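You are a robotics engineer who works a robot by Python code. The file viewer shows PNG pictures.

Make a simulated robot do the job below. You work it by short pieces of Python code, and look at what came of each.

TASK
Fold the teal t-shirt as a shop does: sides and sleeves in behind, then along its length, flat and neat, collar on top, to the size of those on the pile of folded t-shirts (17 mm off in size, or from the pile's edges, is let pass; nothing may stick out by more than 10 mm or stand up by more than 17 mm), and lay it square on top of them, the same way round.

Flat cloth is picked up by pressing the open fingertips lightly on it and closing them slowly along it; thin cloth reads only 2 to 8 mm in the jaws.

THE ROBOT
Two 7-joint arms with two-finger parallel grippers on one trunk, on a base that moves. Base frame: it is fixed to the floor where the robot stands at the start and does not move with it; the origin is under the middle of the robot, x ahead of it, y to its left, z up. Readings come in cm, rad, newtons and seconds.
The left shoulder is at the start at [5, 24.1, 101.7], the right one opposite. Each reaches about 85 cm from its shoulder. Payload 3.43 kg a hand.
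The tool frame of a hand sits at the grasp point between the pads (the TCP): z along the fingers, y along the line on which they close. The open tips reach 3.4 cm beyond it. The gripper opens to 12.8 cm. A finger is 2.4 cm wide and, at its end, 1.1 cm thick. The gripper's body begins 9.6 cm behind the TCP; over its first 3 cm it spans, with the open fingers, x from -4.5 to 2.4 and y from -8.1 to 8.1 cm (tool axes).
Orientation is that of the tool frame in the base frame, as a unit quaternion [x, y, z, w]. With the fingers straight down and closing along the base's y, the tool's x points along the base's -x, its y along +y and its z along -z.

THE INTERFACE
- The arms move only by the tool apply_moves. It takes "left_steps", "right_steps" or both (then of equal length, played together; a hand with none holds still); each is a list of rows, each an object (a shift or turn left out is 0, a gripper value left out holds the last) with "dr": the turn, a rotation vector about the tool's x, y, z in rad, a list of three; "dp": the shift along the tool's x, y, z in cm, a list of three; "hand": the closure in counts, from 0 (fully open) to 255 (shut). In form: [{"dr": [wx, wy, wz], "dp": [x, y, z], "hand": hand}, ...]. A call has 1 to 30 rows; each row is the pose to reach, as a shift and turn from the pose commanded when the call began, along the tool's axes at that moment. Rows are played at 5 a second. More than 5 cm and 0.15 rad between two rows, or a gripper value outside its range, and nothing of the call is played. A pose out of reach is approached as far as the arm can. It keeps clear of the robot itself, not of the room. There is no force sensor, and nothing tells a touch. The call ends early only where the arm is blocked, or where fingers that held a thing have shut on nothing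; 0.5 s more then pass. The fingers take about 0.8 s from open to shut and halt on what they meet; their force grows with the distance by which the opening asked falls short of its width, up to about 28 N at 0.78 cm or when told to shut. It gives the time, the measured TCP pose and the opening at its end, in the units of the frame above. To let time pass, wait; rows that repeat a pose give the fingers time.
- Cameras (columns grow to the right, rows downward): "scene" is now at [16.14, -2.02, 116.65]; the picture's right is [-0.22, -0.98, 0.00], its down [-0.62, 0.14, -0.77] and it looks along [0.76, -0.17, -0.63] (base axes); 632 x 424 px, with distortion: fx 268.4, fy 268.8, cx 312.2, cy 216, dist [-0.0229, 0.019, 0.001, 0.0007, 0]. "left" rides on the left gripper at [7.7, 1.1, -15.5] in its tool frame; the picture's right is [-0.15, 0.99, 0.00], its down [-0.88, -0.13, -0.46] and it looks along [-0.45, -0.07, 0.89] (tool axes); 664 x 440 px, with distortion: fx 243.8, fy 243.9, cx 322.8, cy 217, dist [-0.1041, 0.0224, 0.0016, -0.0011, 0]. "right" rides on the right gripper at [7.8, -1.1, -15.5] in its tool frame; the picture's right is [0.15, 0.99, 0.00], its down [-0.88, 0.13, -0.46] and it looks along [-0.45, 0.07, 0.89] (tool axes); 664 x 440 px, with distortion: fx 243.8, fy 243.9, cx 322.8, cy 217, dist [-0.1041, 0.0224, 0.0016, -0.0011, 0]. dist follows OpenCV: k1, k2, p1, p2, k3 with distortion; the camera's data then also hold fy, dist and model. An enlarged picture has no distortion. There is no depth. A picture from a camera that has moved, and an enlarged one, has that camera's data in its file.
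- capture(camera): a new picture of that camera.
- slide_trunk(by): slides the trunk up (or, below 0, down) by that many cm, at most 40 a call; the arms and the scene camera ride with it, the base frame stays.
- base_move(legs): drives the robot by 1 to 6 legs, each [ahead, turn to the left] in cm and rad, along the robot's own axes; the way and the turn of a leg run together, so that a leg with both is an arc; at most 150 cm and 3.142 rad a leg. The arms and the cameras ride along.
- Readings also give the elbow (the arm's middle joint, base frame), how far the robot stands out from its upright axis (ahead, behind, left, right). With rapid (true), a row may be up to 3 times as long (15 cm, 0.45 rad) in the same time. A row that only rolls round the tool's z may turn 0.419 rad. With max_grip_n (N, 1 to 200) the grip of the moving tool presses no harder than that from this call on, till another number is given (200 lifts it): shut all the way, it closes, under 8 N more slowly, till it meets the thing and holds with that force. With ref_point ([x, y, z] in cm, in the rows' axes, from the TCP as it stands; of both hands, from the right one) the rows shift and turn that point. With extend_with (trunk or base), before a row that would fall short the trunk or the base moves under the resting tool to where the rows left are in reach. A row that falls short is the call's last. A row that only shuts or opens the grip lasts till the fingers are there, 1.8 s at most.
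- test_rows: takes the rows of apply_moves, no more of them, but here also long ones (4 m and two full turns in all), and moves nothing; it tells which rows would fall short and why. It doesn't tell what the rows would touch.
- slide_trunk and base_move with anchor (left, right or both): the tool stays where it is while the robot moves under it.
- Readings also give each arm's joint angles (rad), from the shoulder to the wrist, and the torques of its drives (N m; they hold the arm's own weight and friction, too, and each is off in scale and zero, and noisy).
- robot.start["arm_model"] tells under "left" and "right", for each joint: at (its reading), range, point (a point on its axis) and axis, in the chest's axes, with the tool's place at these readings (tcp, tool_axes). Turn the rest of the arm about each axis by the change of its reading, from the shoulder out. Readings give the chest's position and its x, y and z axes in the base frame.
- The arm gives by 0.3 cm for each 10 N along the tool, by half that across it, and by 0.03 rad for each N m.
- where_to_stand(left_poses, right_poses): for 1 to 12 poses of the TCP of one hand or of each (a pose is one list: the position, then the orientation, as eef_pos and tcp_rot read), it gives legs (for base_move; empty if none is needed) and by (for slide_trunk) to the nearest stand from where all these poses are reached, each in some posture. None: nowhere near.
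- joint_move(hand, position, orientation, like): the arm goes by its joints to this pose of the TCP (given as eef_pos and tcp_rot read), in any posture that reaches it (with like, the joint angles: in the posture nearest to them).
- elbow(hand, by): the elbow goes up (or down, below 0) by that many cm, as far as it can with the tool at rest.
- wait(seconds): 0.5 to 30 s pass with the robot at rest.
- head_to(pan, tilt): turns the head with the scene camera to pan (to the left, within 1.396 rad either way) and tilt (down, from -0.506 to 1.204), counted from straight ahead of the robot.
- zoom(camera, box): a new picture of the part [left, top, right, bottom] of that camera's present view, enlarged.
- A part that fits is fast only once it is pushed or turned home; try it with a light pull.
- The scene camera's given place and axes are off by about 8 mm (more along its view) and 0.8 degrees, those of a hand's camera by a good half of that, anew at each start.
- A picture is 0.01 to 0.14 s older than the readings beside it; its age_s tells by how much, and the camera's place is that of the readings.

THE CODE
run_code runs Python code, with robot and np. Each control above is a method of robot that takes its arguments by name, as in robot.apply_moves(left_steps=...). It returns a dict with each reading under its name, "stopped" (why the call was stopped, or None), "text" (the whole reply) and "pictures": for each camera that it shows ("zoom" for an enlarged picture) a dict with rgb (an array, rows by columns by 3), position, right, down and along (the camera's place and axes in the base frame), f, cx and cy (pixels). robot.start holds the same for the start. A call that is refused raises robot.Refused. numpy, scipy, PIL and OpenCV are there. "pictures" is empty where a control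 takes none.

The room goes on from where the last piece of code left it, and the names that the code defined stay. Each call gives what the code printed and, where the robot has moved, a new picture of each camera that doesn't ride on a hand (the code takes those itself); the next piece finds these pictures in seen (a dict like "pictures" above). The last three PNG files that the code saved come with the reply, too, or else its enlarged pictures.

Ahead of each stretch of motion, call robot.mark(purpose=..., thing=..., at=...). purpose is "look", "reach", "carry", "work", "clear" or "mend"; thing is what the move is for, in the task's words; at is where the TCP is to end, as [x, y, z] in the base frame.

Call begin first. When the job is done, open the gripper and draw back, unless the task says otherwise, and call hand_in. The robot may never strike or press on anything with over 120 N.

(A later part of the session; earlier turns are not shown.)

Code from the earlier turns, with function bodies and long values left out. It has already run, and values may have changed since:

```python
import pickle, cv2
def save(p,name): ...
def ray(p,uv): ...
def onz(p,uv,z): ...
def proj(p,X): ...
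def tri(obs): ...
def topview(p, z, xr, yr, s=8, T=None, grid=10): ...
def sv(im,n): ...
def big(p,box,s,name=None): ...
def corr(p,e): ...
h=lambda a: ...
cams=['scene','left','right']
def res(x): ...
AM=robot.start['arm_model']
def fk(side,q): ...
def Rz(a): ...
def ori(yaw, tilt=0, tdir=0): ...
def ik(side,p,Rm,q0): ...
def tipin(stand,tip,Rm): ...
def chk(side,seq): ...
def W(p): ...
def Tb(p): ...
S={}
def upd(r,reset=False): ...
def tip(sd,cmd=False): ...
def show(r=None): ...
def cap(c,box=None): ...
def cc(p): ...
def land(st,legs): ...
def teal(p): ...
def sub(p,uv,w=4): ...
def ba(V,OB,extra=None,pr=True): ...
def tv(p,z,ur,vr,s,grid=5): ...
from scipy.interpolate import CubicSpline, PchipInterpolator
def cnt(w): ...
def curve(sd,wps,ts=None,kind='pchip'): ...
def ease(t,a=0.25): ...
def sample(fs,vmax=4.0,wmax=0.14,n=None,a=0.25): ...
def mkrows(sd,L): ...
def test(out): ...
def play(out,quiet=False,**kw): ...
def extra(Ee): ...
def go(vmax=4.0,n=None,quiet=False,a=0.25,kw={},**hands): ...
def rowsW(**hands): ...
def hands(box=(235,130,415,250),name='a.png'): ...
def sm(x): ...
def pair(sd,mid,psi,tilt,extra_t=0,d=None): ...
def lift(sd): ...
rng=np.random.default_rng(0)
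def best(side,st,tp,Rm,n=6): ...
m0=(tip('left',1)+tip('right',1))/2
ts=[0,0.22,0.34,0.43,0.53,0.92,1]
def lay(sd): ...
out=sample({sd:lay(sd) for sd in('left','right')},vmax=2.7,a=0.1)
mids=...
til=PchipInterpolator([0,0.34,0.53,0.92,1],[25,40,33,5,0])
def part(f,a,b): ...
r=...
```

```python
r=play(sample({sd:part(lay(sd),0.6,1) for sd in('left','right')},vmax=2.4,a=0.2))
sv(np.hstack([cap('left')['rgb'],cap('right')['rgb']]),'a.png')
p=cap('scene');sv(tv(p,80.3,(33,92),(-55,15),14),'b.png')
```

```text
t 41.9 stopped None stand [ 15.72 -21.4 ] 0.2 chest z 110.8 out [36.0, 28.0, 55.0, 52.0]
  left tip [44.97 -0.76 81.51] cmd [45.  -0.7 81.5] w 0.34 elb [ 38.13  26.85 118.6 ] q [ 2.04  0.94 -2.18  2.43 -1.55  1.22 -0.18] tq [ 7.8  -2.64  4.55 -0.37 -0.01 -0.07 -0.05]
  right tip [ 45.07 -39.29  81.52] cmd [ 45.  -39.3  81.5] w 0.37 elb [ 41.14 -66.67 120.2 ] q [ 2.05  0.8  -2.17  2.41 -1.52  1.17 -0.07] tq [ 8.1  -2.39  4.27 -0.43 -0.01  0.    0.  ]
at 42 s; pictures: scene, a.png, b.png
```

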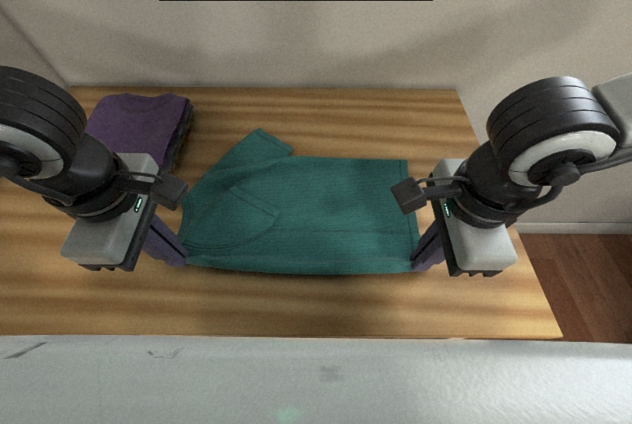

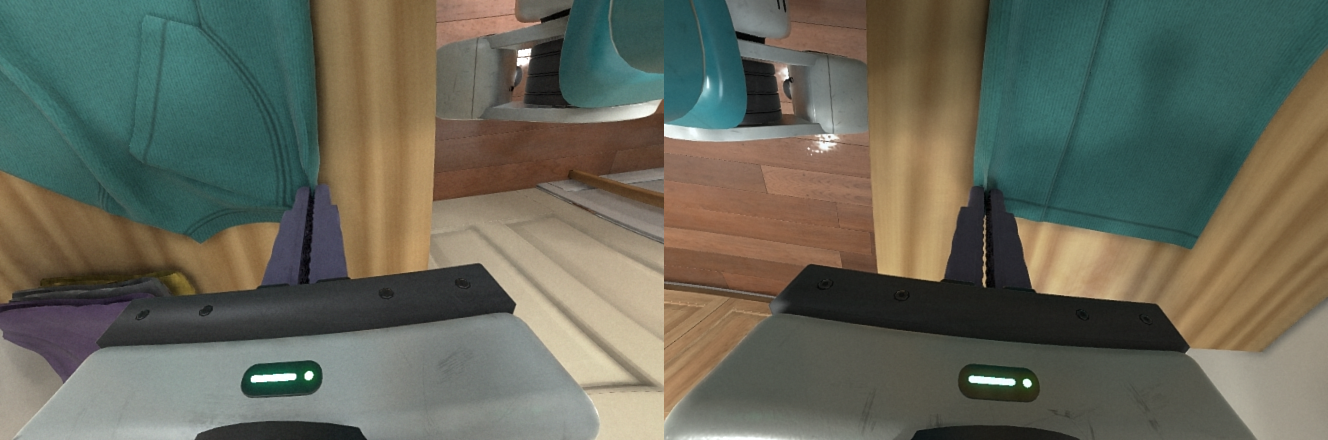

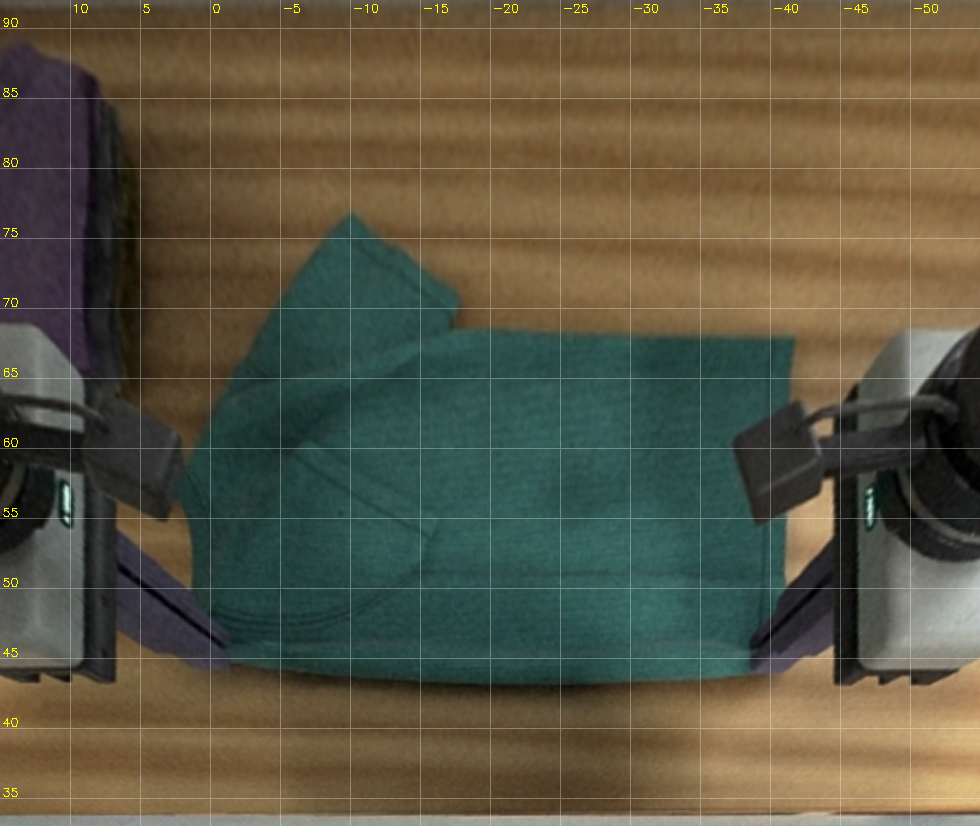

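```python
robot.mark(purpose='clear',thing='teal t-shirt',at=list(W([45,-39.3,92])))
L=[(45,81.3,1.5),(44.8,81.1,2.8),(44.7,81.1,3.8),(44.7,81.3,4.2),(44.7,82.5,4.2)]
o1=rowsW(left=[((u,-0.7,z),None,w) for u,z,w in L],right=[((u,-39.3,z),None,w) for u,z,w in L])
r=play(o1,quiet=True)
robot.mark(purpose='reach',thing='teal t-shirt (far sleeve and hem corner)',at=list(W([66,-40,94])))
go(left=[((46.5,-1,88),),((58,-2,92),),((73,-5,90),)],right=[((46.5,-39.5,88),),((55,-40,91),),((66,-41,90),)],vmax=4)
sv(np.hstack([cap('left')['rgb'],cap('right')['rgb']]),'a.png')
p=cap('scene',(140,105,450,300));sv(tv(p,80.3,(38,82),(-47,10),20),'b.png');big(p,(0,0,632,421),2,'c.png')
```

```text
t 47.0 stopped None stand [ 15.72 -21.4 ] 0.2 chest z 110.87 out [64.0, 28.0, 41.0, 48.0]
  left tip [72.96 -5.06 89.97] cmd [73. -5. 90.] w 4.25 elb [ 48.44  12.13 119.6 ] q [ 1.9   0.37 -1.98  1.13 -1.17  1.46 -0.9 ] tq [15.83 -0.27  5.95 -2.02 -0.12 -0.1   0.05]
  right tip [ 66.03 -40.99  89.97] cmd [ 66. -41.  90.] w 4.19 elb [ 44.8 -61.8 121.2] q [ 2.    0.61 -2.01  1.55 -1.21  1.41 -0.74] tq [13.74 -2.89  6.01 -2.02 -0.06 -0.01  0.  ]
at 47 s; pictures: scene, a.png, b.png, c.png
```

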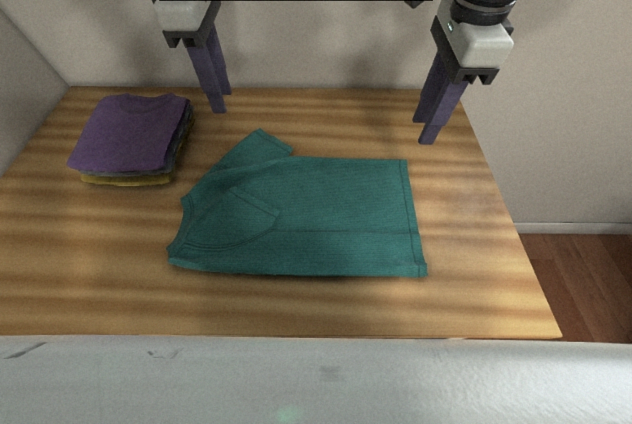

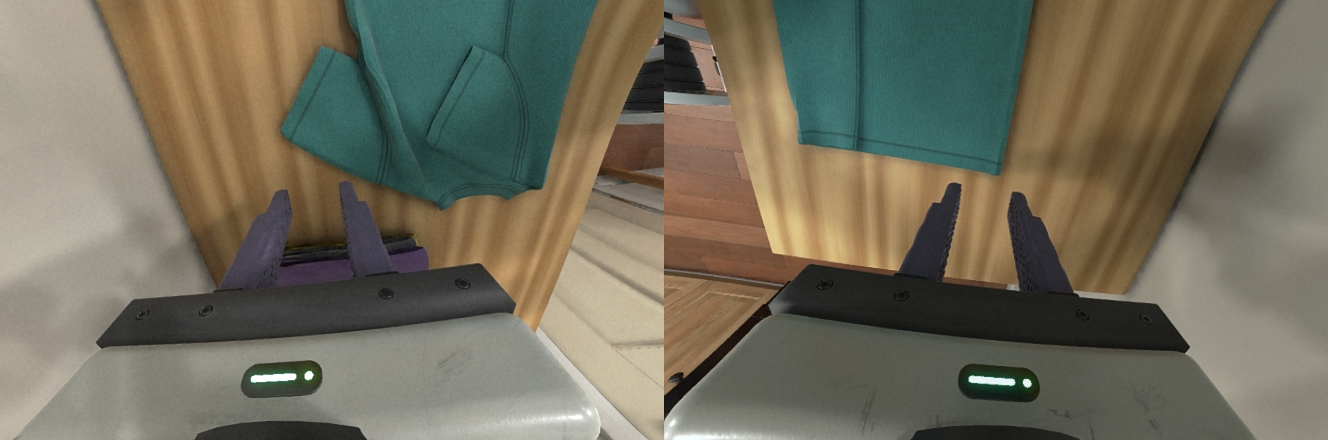

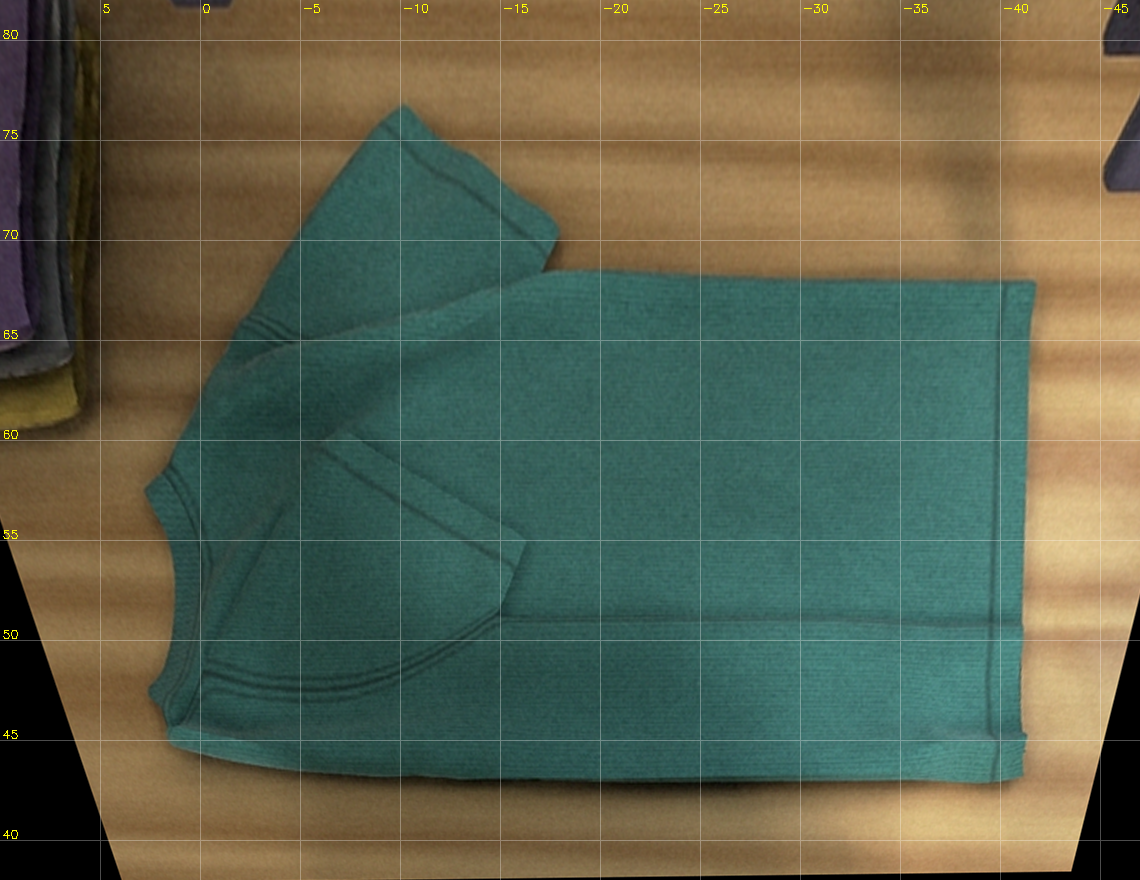

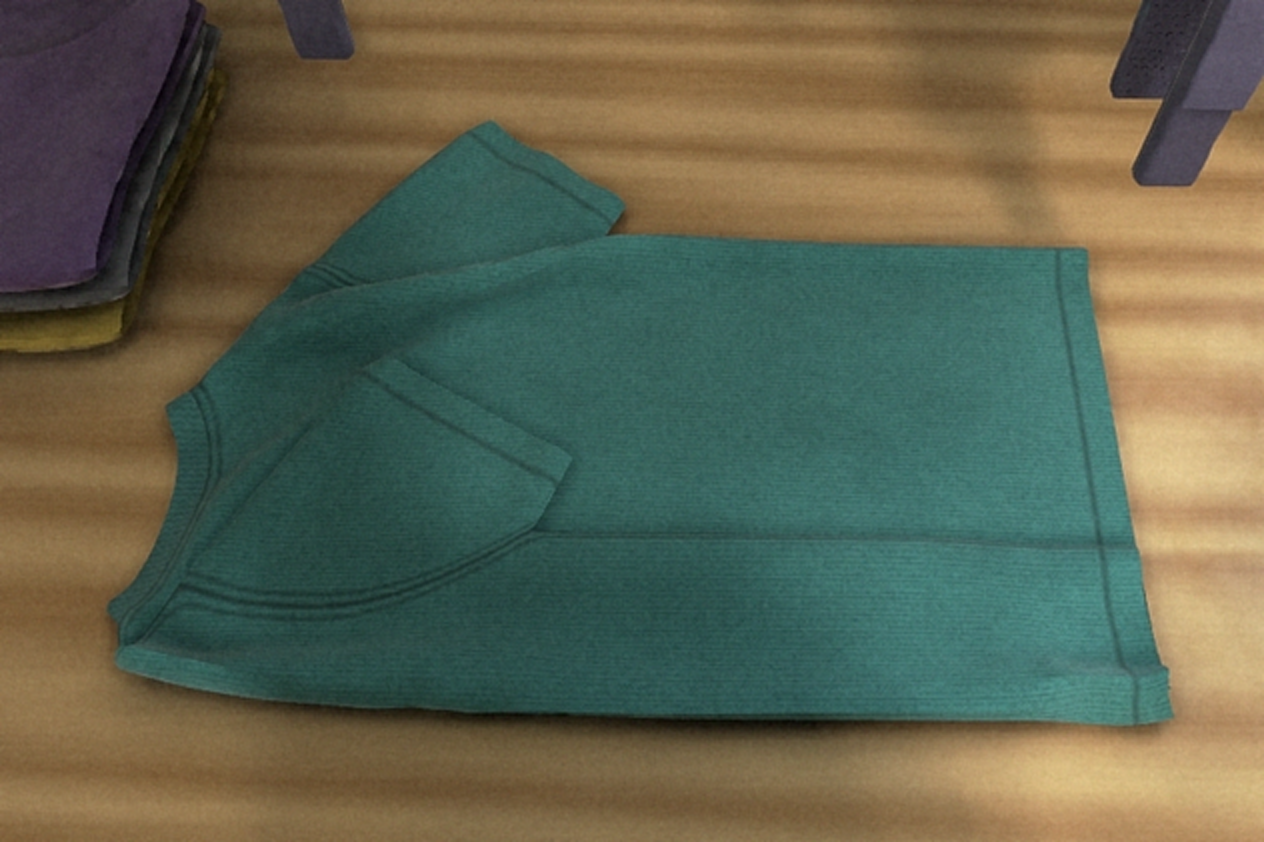

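```python
Z1={'sa':cap('scene',(155,215,245,285)),'la':cap('left',(470,120,590,210)),'sb':cap('scene',(370,225,460,290)),'rb':cap('right',(110,90,230,175)),'lc':cap('left',(270,10,470,220)),'sc':cap('scene',(180,120,310,210))}
sv(np.hstack([Z1['sa']['rgb'],Z1['la']['rgb'][:421]]),'a.png');sv(np.hstack([Z1['sb']['rgb'],Z1['rb']['rgb'][:421]]),'b.png');sv(np.hstack([Z1['sc']['rgb'],Z1['lc']['rgb'][:421]]),'c.png')
P3={c:cap(c) for c in cams}
```

```text
at 47 s; pictures: a.png, b.png, c.png
```

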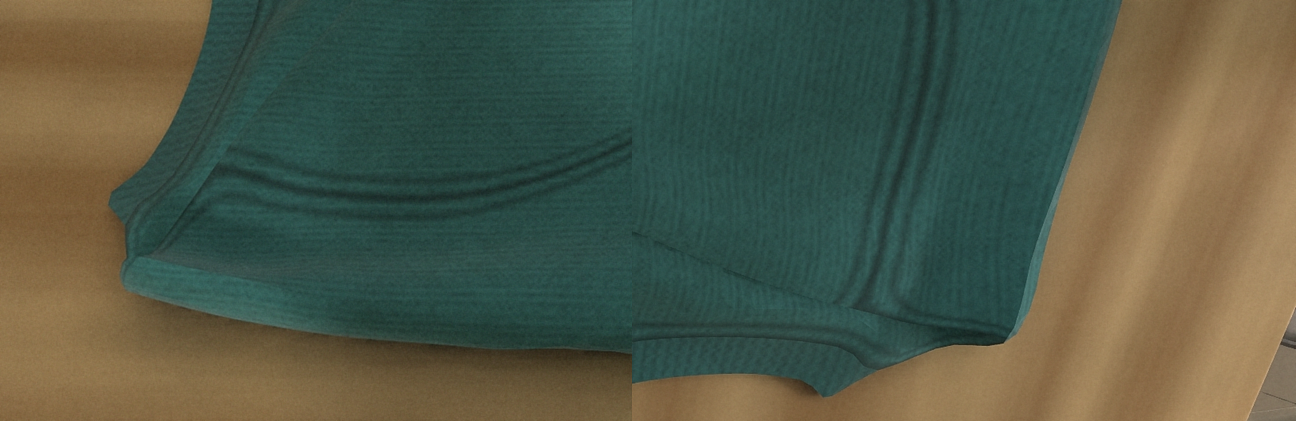

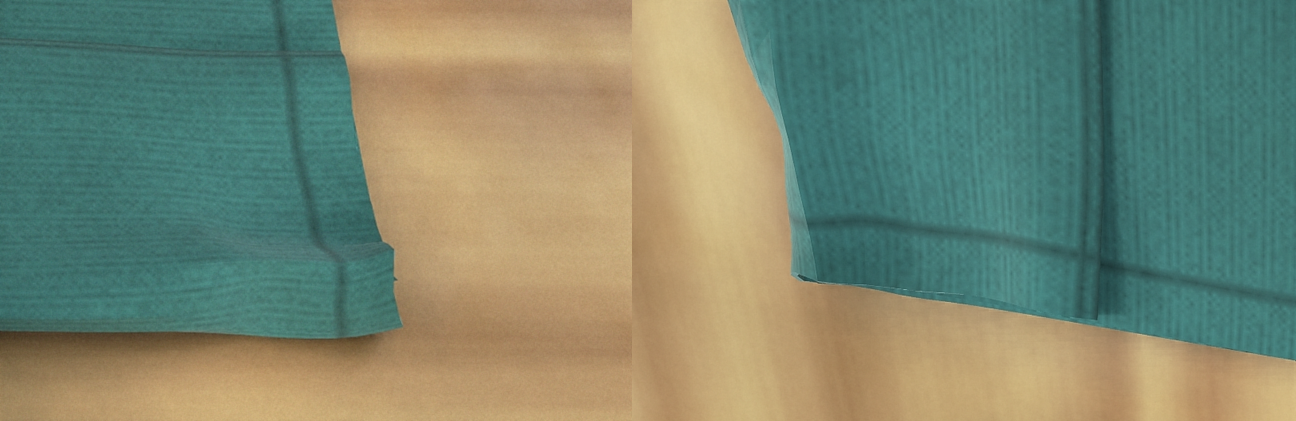

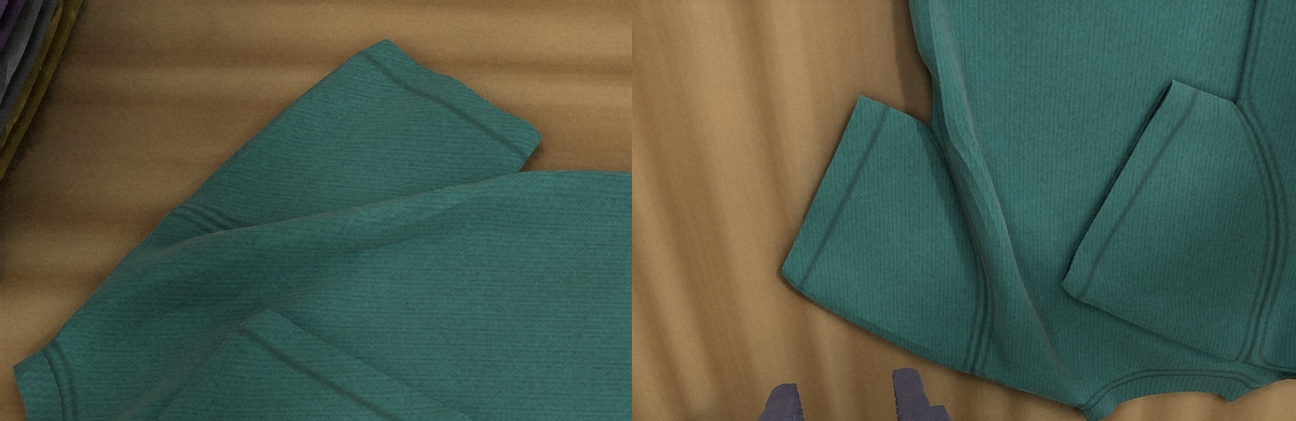

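```python
Zc={k:cc(v) for k,v in Z1.items()}
def t3(name,*o):
    X,e=tri([(Zc[k],u) for k,u in o]);print(name,Tb(X),e);return Tb(X)
t3('collar near',('sa',(110,193)),('la',(826-632,396)))
t3('shoulder crest',('sa',(135,257)),('la',(1005-632,342)))
t3('seam end',('sa',(222,148)),('la',(840-632,303)))
t3('hem crest',('sb',(392,246)),('rb',(818-632,282)))
t3('hem low',('sb',(403,326)),('rb',(792-632,274)))
t3('flap hem corner',('sb',(344,55)),('rb',(1098-632,319)))
t3('cuff top',('sc',(386,39)),('lc',(780-632,272)))
t3('cuff bot',('sc',(542,135)),('lc',(860-632,96)))
t3('collar far',('sc',(14,367)),('lc',(1096-632,421)))
t3('cuff1 top',('sc',(265,310)),('lc',(1062-632,288)))
t3('sh seam far',('sc',(170,210)),('lc',(978-632,374)))
pr=cc(P3['right']);print('hem far',Tb(onz(pr,(1000-664,175),80.0)),Tb(onz(cc(P3['scene']),(407,160),80.0)))
sv(np.hstack([tv(P3['left'],80.2,(38,82),(-22,8),20),tv(P3['right'],80.2,(38,82),(-47,-17),20)]),'a.png')
```

```text
collar near [47.64  2.82 80.05] [0.06, 0.06]
shoulder crest [44.92  0.51 82.21] [0.19, 0.19]
seam end [48.64 -0.56 81.  ] [0.01, 0.01]
hem crest [ 44.74 -40.67  81.76] [0.02, 0.02]
hem low [ 43.14 -41.01  80.46] [0.11, 0.11]
flap hem corner [ 50.62 -40.95  80.51] [0.11, 0.11]
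cuff top [ 76.67 -10.05  80.33] [0.18, 0.18]
cuff bot [ 70.71 -17.88  80.11] [0.14, 0.14]
collar far [57.18  2.56 80.8 ] [0.11, 0.11]
cuff1 top [60.08 -6.91 80.88] [0.24, 0.24]
sh seam far [65.22 -2.15 81.06] [0.14, 0.14]
hem far [[ 68.03 -41.56  80.  ]] [[ 68.05 -41.98  80.  ]]
at 47 s; pictures: a.png
```

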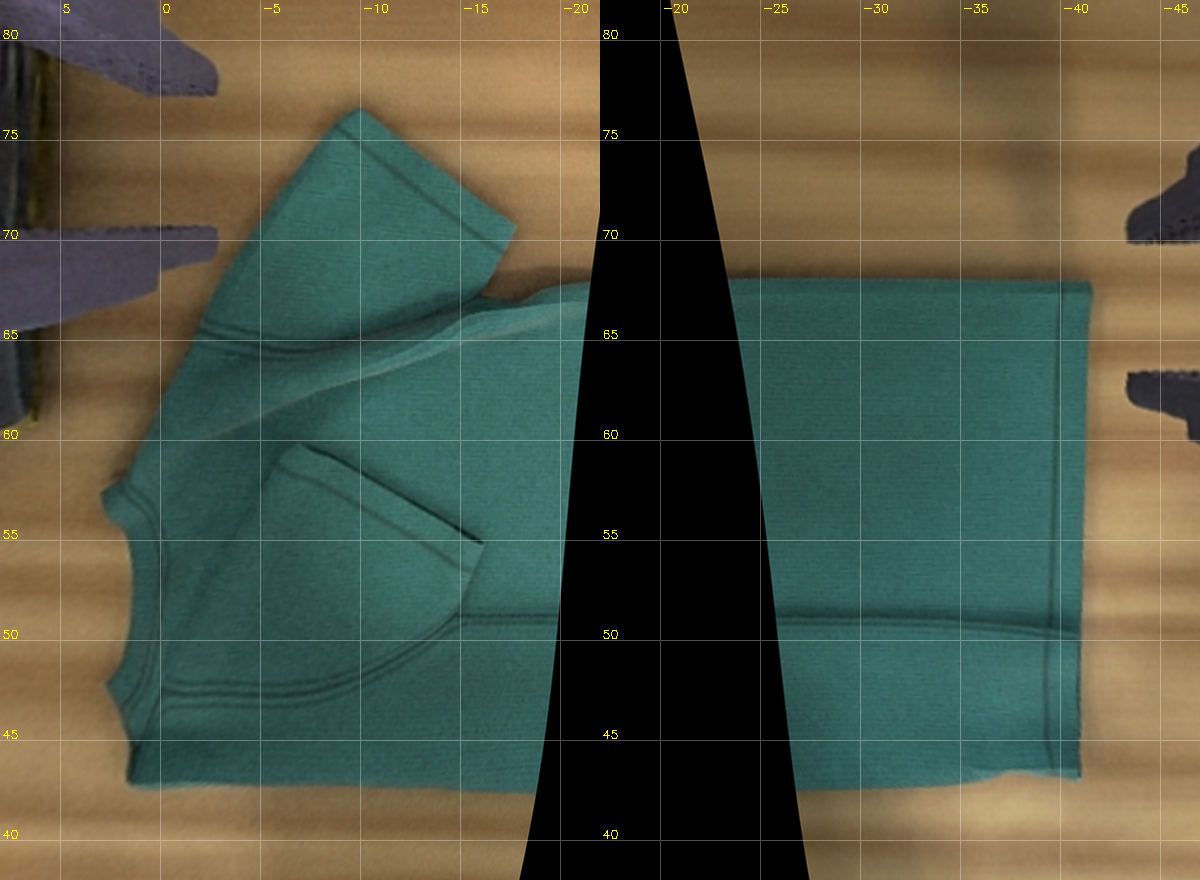

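```python
robot.mark(purpose='reach',thing='teal t-shirt (far sleeve cuff and hem corner)',at=list(W([66,-39.9,83.5])))
out=sample({'left':curve('left',[((72.3,-11.5,85),ori(60),3.2),((71.95,-12.65,82),ori(52.5),3.2)],ts=[0.7,1]),'right':curve('right',[((66,-40.1,85),ori(-90.8),3.2),((65.85,-39.9,82),ori(-91),3.2)],ts=[0.7,1])},vmax=3)
r=test(out)
if 'every row' in r['text']: r=play(out)
def foot(sd,z,box=(225,110,425,245),w=None,at=None):
    p=cap(sd,box);im=p['rgb'].copy();Rm=S['c'+sd][1];t=tip(sd) if at is None else np.array(at,float);t=t.copy();t[2]=z;w=w or S['r'][sd+'_width']
    for sg in(-1,1):
        q=[t+Rm[:,0]*a+Rm[:,1]*sg*b for a,b in((1.2,w/2),(-1.2,w/2),(-1.2,w/2+1.1),(1.2,w/2+1.1))]
        u=proj(cc(p),[W(x) for x in q]);cv2.polylines(im,[np.round(u).astype(np.int32)],True,(255,60,60),1)
    return im
sv(np.hstack([foot('left',80.3),foot('right',80.3)]),'a.png')
```

```text
TEST 8 rows: every row is in reach
t 48.9 stopped None stand [ 15.72 -21.4 ] 0.2 chest z 110.79 out [63.0, 28.0, 36.0, 47.0]
  left tip [ 71.95 -12.72  81.97] cmd [ 71.95 -12.65  82.  ] w 3.13 elb [ 50.64   7.52 115.  ] q [ 1.73  0.21 -1.94  1.1  -1.27  1.35 -1.4 ] tq [15.39  0.64  5.38 -1.33 -0.02 -0.08  0.04]
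  right tip [ 65.91 -39.9   81.94] cmd [ 65.85 -39.9   82.  ] w 3.19 elb [ 46.4  -60.85 118.  ] q [ 1.88  0.57 -2.08  1.57 -1.3   1.25 -0.67] tq [13.67 -1.68  5.89 -1.73 -0.03  0.04  0.01]
at 49 s; pictures: scene, a.png
```

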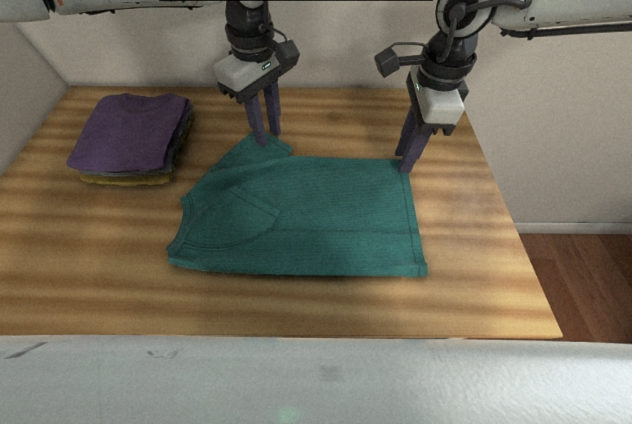

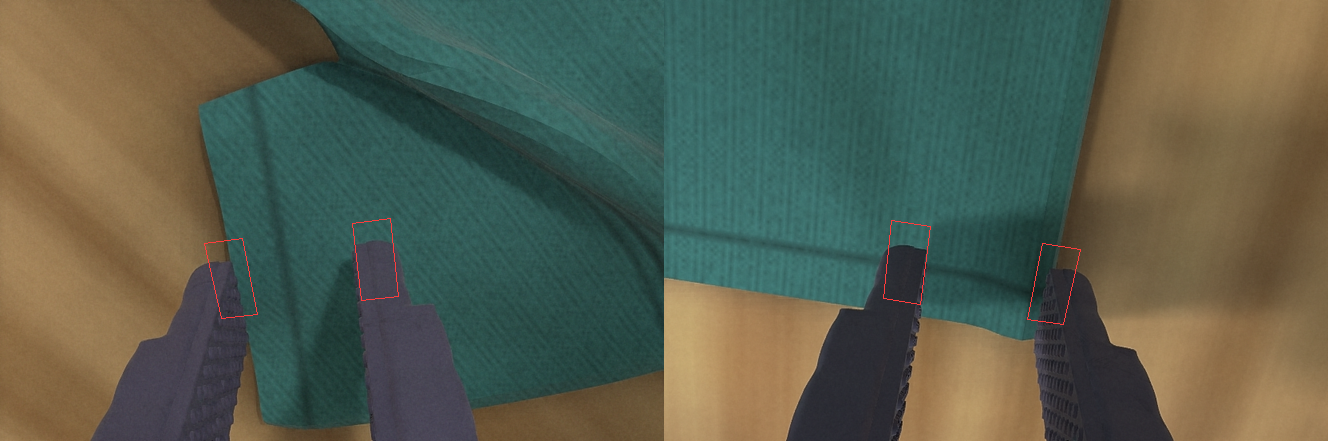

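```python
go(left=[((71.85,-12.6,80.05),)],right=[((65.6,-39.85,80.05),)],n=4)
ws=[2.8,2.3,1.8,1.3,0.7,0,0]
robot.mark(purpose='work',thing='teal t-shirt (pinch the second side and sleeve)',at=list(W([64.3,-39.85,83.5])))
r=play(rowsW(left=[((71.85,-12.6,80.05),None,w) for w in ws],right=[((65.6-(3.2-max(w,0.4))/2*0.9,-39.85,80.05),None,w) for w in ws]))
Z=hands((225,110,425,245))
```

```text
t 50.1 stopped None stand [ 15.72 -21.4 ] 0.2 chest z 110.8 out [63.0, 28.0, 36.0, 47.0]
  left tip [ 71.85 -12.66  80.22] cmd [ 71.85 -12.6   80.05] w 3.13 elb [ 50.73   7.49 114.1 ] q [ 1.7   0.21 -1.95  1.1  -1.29  1.32 -1.4 ] tq [13.78 -0.61  5.16 -1.35 -0.06 -0.2  -0.02]
  right tip [ 65.69 -39.86  80.31] cmd [ 65.6  -39.85  80.05] w 3.16 elb [ 46.66 -60.74 117.3 ] q [ 1.85  0.57 -2.09  1.57 -1.32  1.22 -0.65] tq [10.54 -3.01  4.52 -1.22  0.1  -0.13 -0.05]
t 51.6 stopped None stand [ 15.72 -21.4 ] 0.2 chest z 110.79 out [63.0, 28.0, 36.0, 47.0]
  left tip [ 71.83 -12.64  80.24] cmd [ 71.85 -12.6   80.05] w 0.34 elb [ 50.68   7.61 114.1 ] q [ 1.7   0.22 -1.95  1.11 -1.29  1.32 -1.39] tq [14.01  0.42  4.68 -1.29  0.   -0.2   0.05]
  right tip [ 64.44 -39.79  80.34] cmd [ 64.34 -39.85  80.05] w 0.25 elb [ 46.26 -61.44 117.5 ] q [ 1.86  0.59 -2.09  1.64 -1.34  1.21 -0.61] tq [10.81 -1.68  3.67 -0.41  0.26  0.33  0.03]
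at 52 s; pictures: scene, a.png
```

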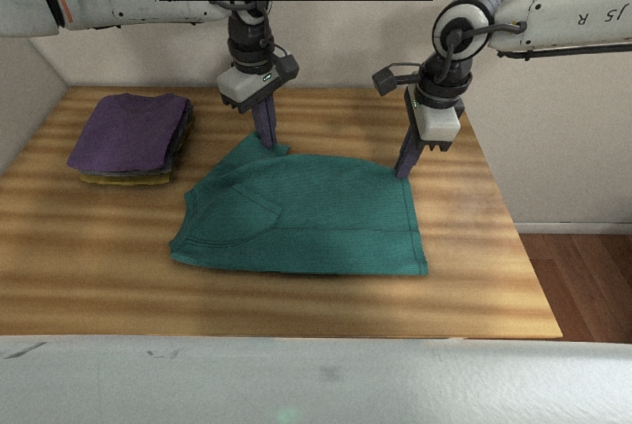

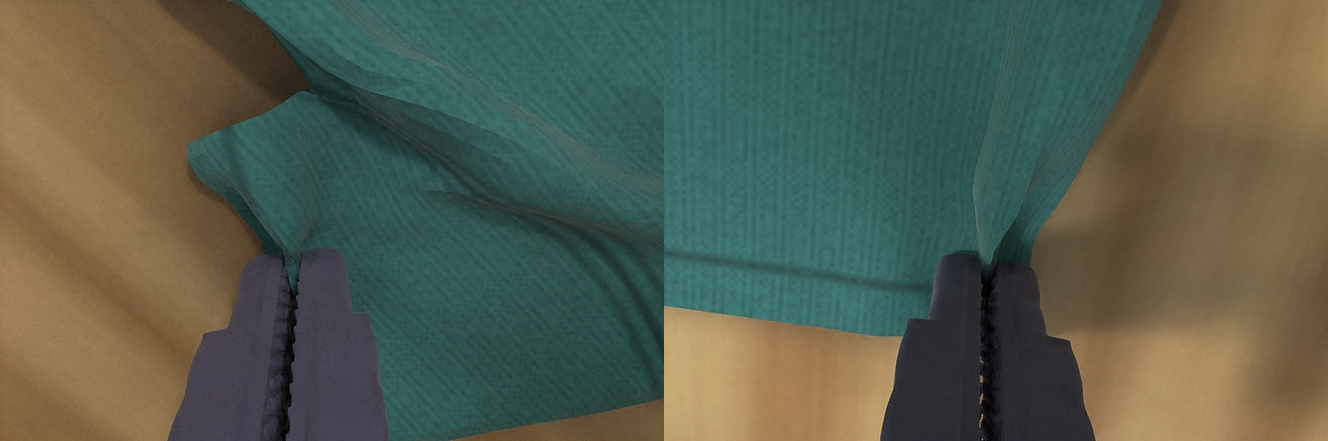

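```python
p=cap('scene',(140,105,450,300));sv(tv(p,80.3,(38,82),(-47,10),20),'b.png')
pl=cap('left');pr=cap('right');big(pl,(0,0,664,440),2,'a.png')
sv(np.hstack([tv(pl,80.2,(38,82),(-22,8),20),tv(pr,80.2,(38,82),(-47,-17),20)]),'c.png')
```

```text
at 52 s; pictures: b.png, a.png, c.png
```

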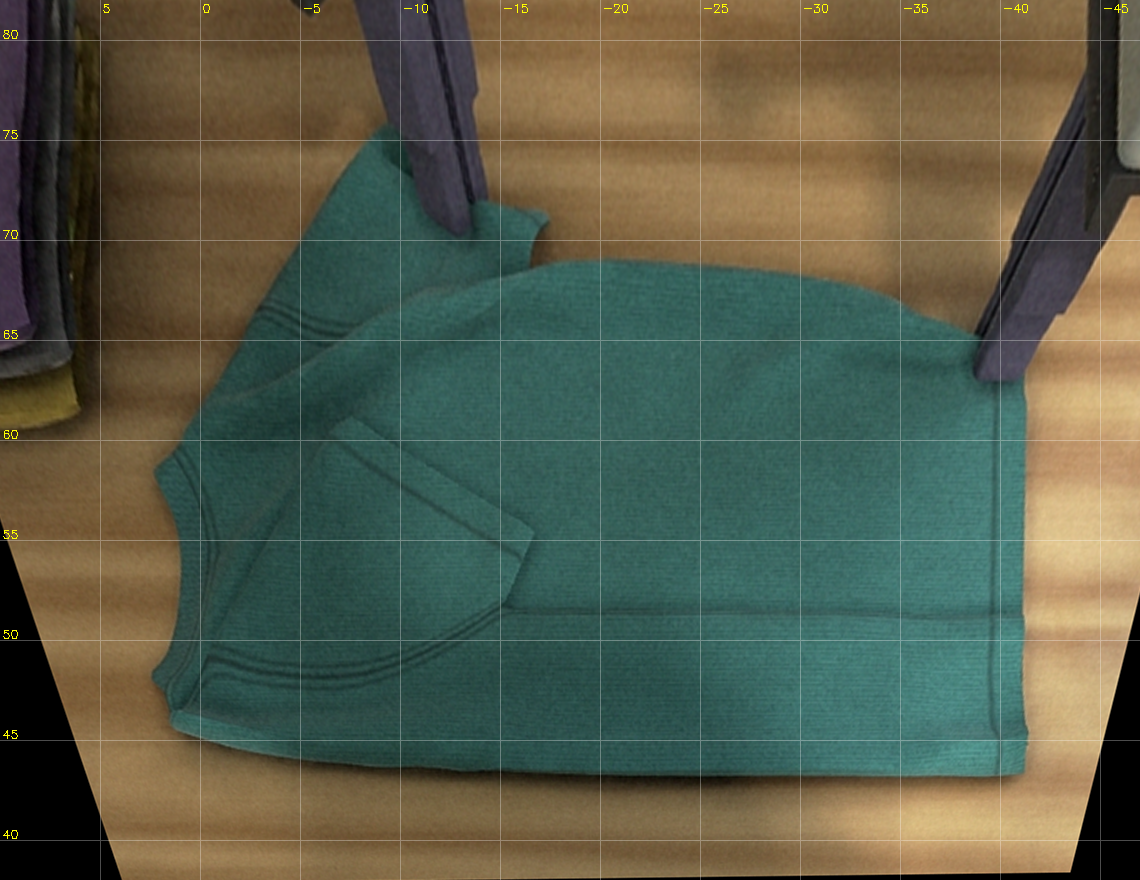

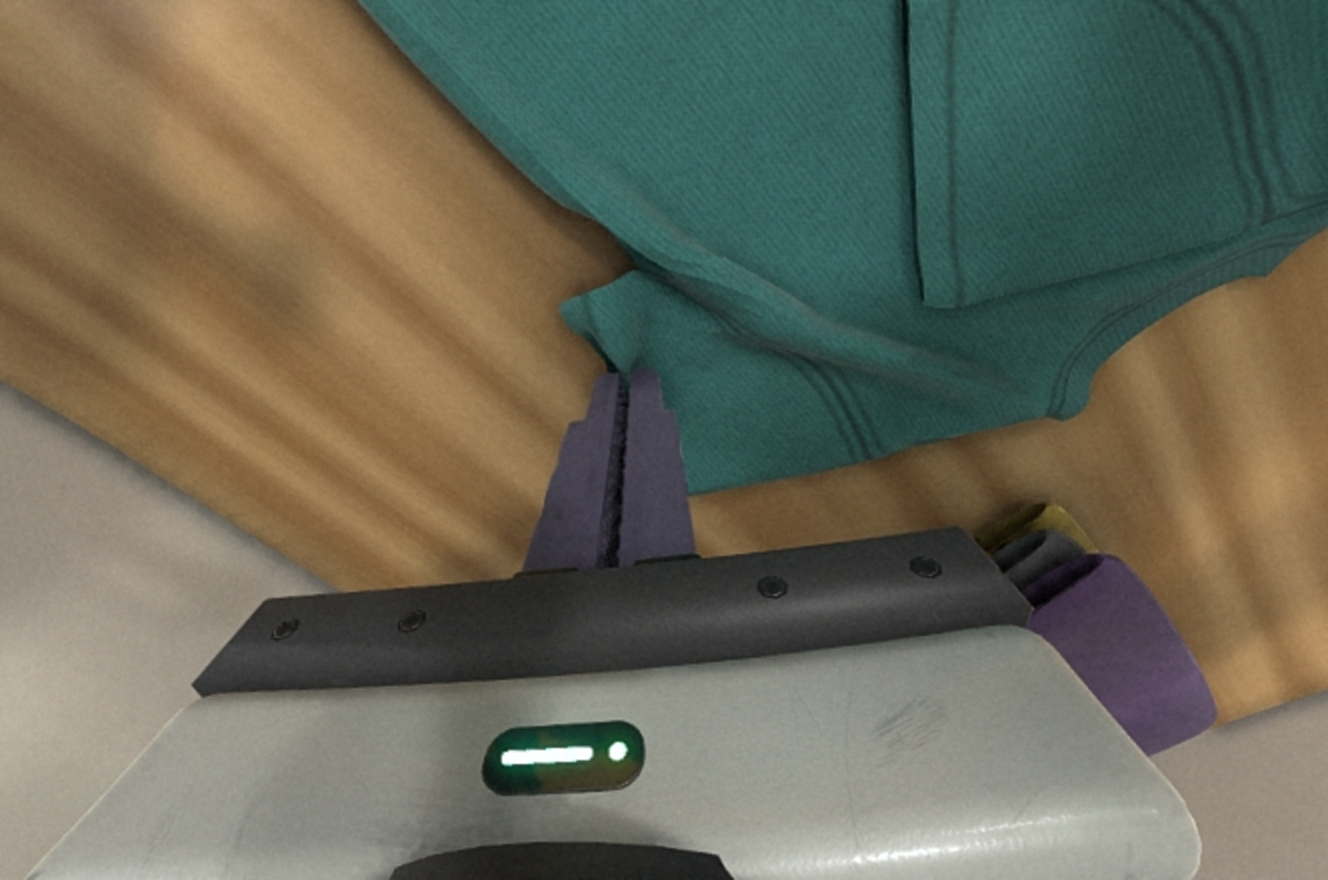

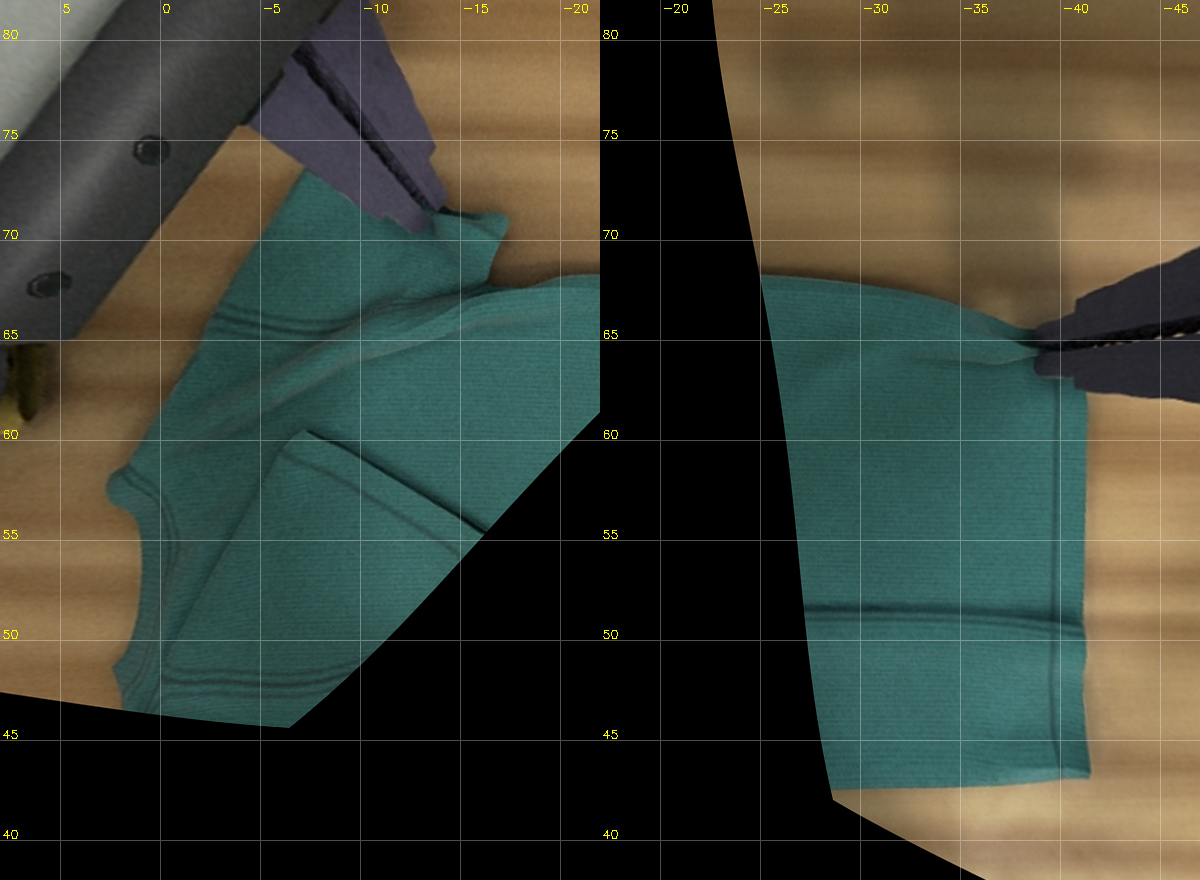

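```python
tl,tr=tip('left',1),tip('right',1)
def arcL(s):
    th=np.pi*s;k=sm(s/0.22)
    u=62.35+10.65*np.cos(th)+(tl[0]-73.0)*(1-k)
    v=tl[1]+(-10.85-tl[1])*k+0.75*sm(s)
    z=tl[2]+(82.1-tl[2])*s+11.7*np.sin(th)
    return np.array([u,v,z]),ori(52.5+(123-52.5)*sm(s),20*sm((s-0.3)/0.7),0),0
def arcR(s):
    th=np.pi*s
    u=(tr[0]+58.8)/2+(tr[0]-58.8)/2*np.cos(th)
    z=tr[2]+(81.9-tr[2])*s+3.0*np.sin(th)
    return np.array([u,tr[1]+0.1*s,z]),ori(-91,25*sm((s-0.2)/0.8),0),0
r=test(sample({'left':arcL,'right':arcR},vmax=2.2))
if 'every row' in r['text']:
    robot.mark(purpose='work',thing='teal t-shirt (fold the second side and sleeve in)',at=list(W([57.5,-39.8,85])))
    r=play(sample({'left':part(arcL,0,0.55),'right':part(arcR,0,0.55)},vmax=2.0))
    p=cap('scene',(140,105,450,300));sv(tv(p,80.3,(38,82),(-47,10),20),'b.png')
    sv(np.hstack([cap('left')['rgb'],cap('right')['rgb']]),'a.png')
```

```text
TEST 23 rows: every row is in reach
t 55.1 stopped None stand [ 15.72 -21.4 ] 0.2 chest z 110.73 out [51.0, 28.0, 44.0, 50.0]
  left tip [ 60.67 -10.5   92.75] cmd [ 60.68 -10.42  92.73] w 0.34 elb [ 44.57  15.81 125.  ] q [ 2.13  0.49 -1.98  1.8  -1.21  1.32 -0.34] tq [11.51 -0.11  6.16 -2.83 -0.09  0.02 -0.01]
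  right tip [ 61.12 -39.77  84.06] cmd [ 61.14 -39.8   84.03] w 0.25 elb [ 42.75 -64.63 120.6 ] q [ 2.03  0.72 -2.13  2.   -1.52  1.15 -0.34] tq [11.8  -2.36  5.68 -1.56 -0.29 -0.05  0.01]
at 55 s; pictures: scene, b.png, a.png
```

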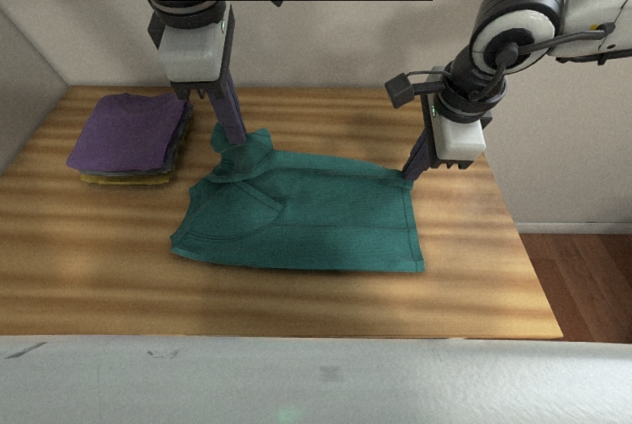

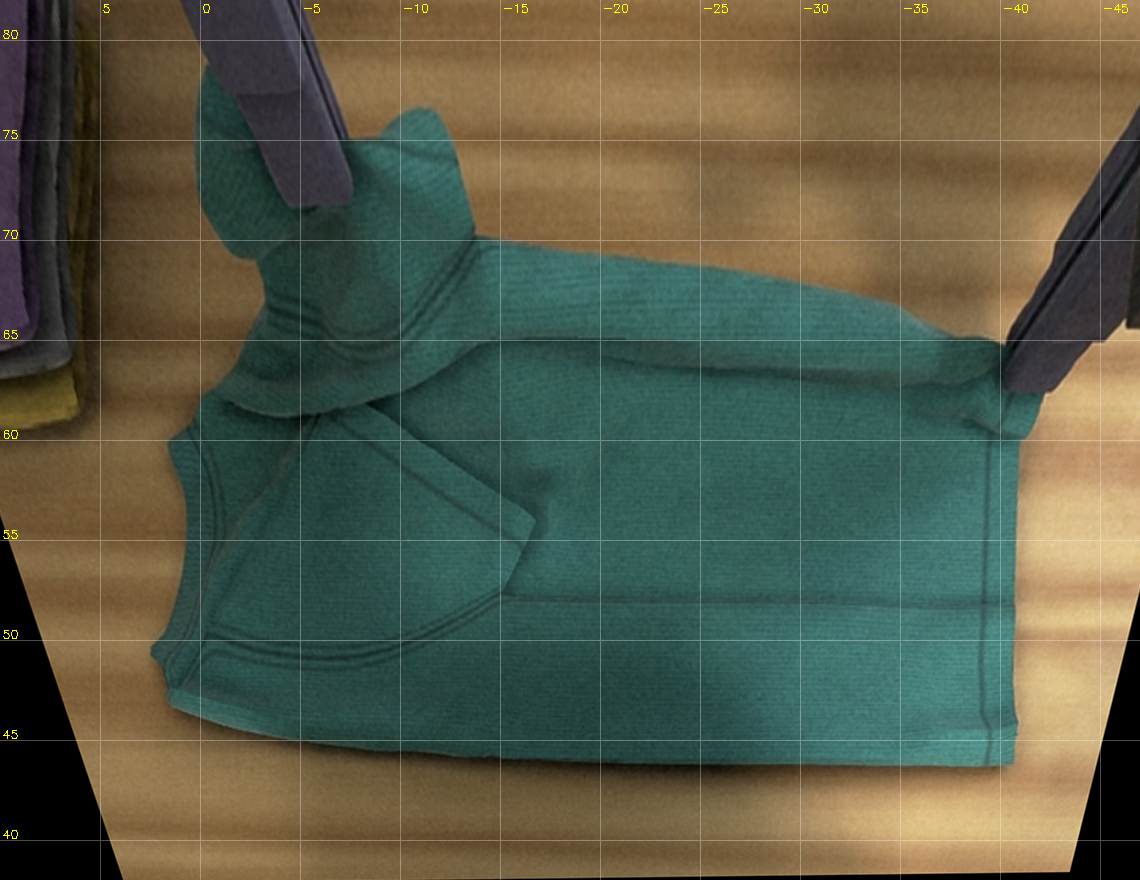

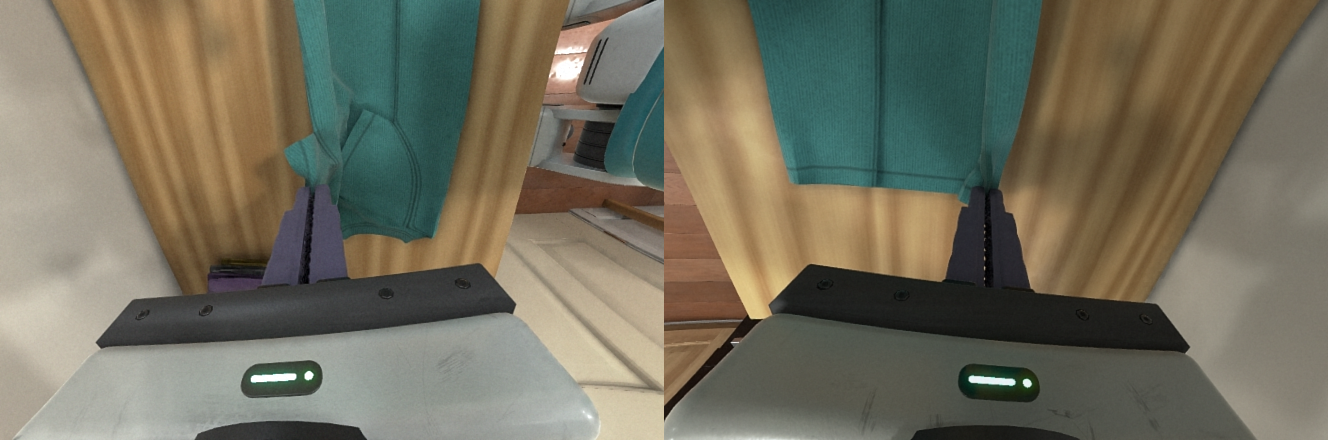

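```python
def fin(f,d):
    def g(s):
        t,Rm,w=f(0.55+0.45*s);return t+np.array(d)*sm(s),Rm,w
    return g
r=play(sample({'left':fin(arcL,[1.3,0.3,0.3]),'right':fin(arcR,[0.4,0.2,0.2])},vmax=2.0))
def look(box=(140,105,450,300),ur=(38,70),vr=(-47,10),z=80.8):
    p=cap('scene',box);sv(tv(p,z,ur,vr,22),'b.png');big(p,(0,0,632,421),2,'c.png')
    pl,pr=cap('left'),cap('right');sv(np.hstack([pl['rgb'],pr['rgb']]),'a.png');return p,pl,pr
p,pl,pr=look()
```

```text
t 57.3 stopped None stand [ 15.72 -21.4 ] 0.2 chest z 110.74 out [45.0, 28.0, 44.0, 52.0]
  left tip [52.91 -9.9  82.41] cmd [53.  -9.8 82.4] w 0.31 elb [ 45.23  15.32 124.1 ] q [ 2.1   0.47 -2.2   2.37 -1.86  1.07  0.92] tq [ 9.8   0.04  4.41 -0.78 -0.31  0.13  0.02]
  right tip [ 59.26 -39.53  82.08] cmd [ 59.2  -39.55  82.1 ] w 0.25 elb [ 41.98 -66.48 118.6 ] q [ 1.97  0.79 -2.18  2.31 -2.05  1.14  0.08] tq [ 9.52 -3.27  4.95 -0.83 -0.49  0.07  0.03]
at 57 s; pictures: scene, b.png, c.png, a.png
```

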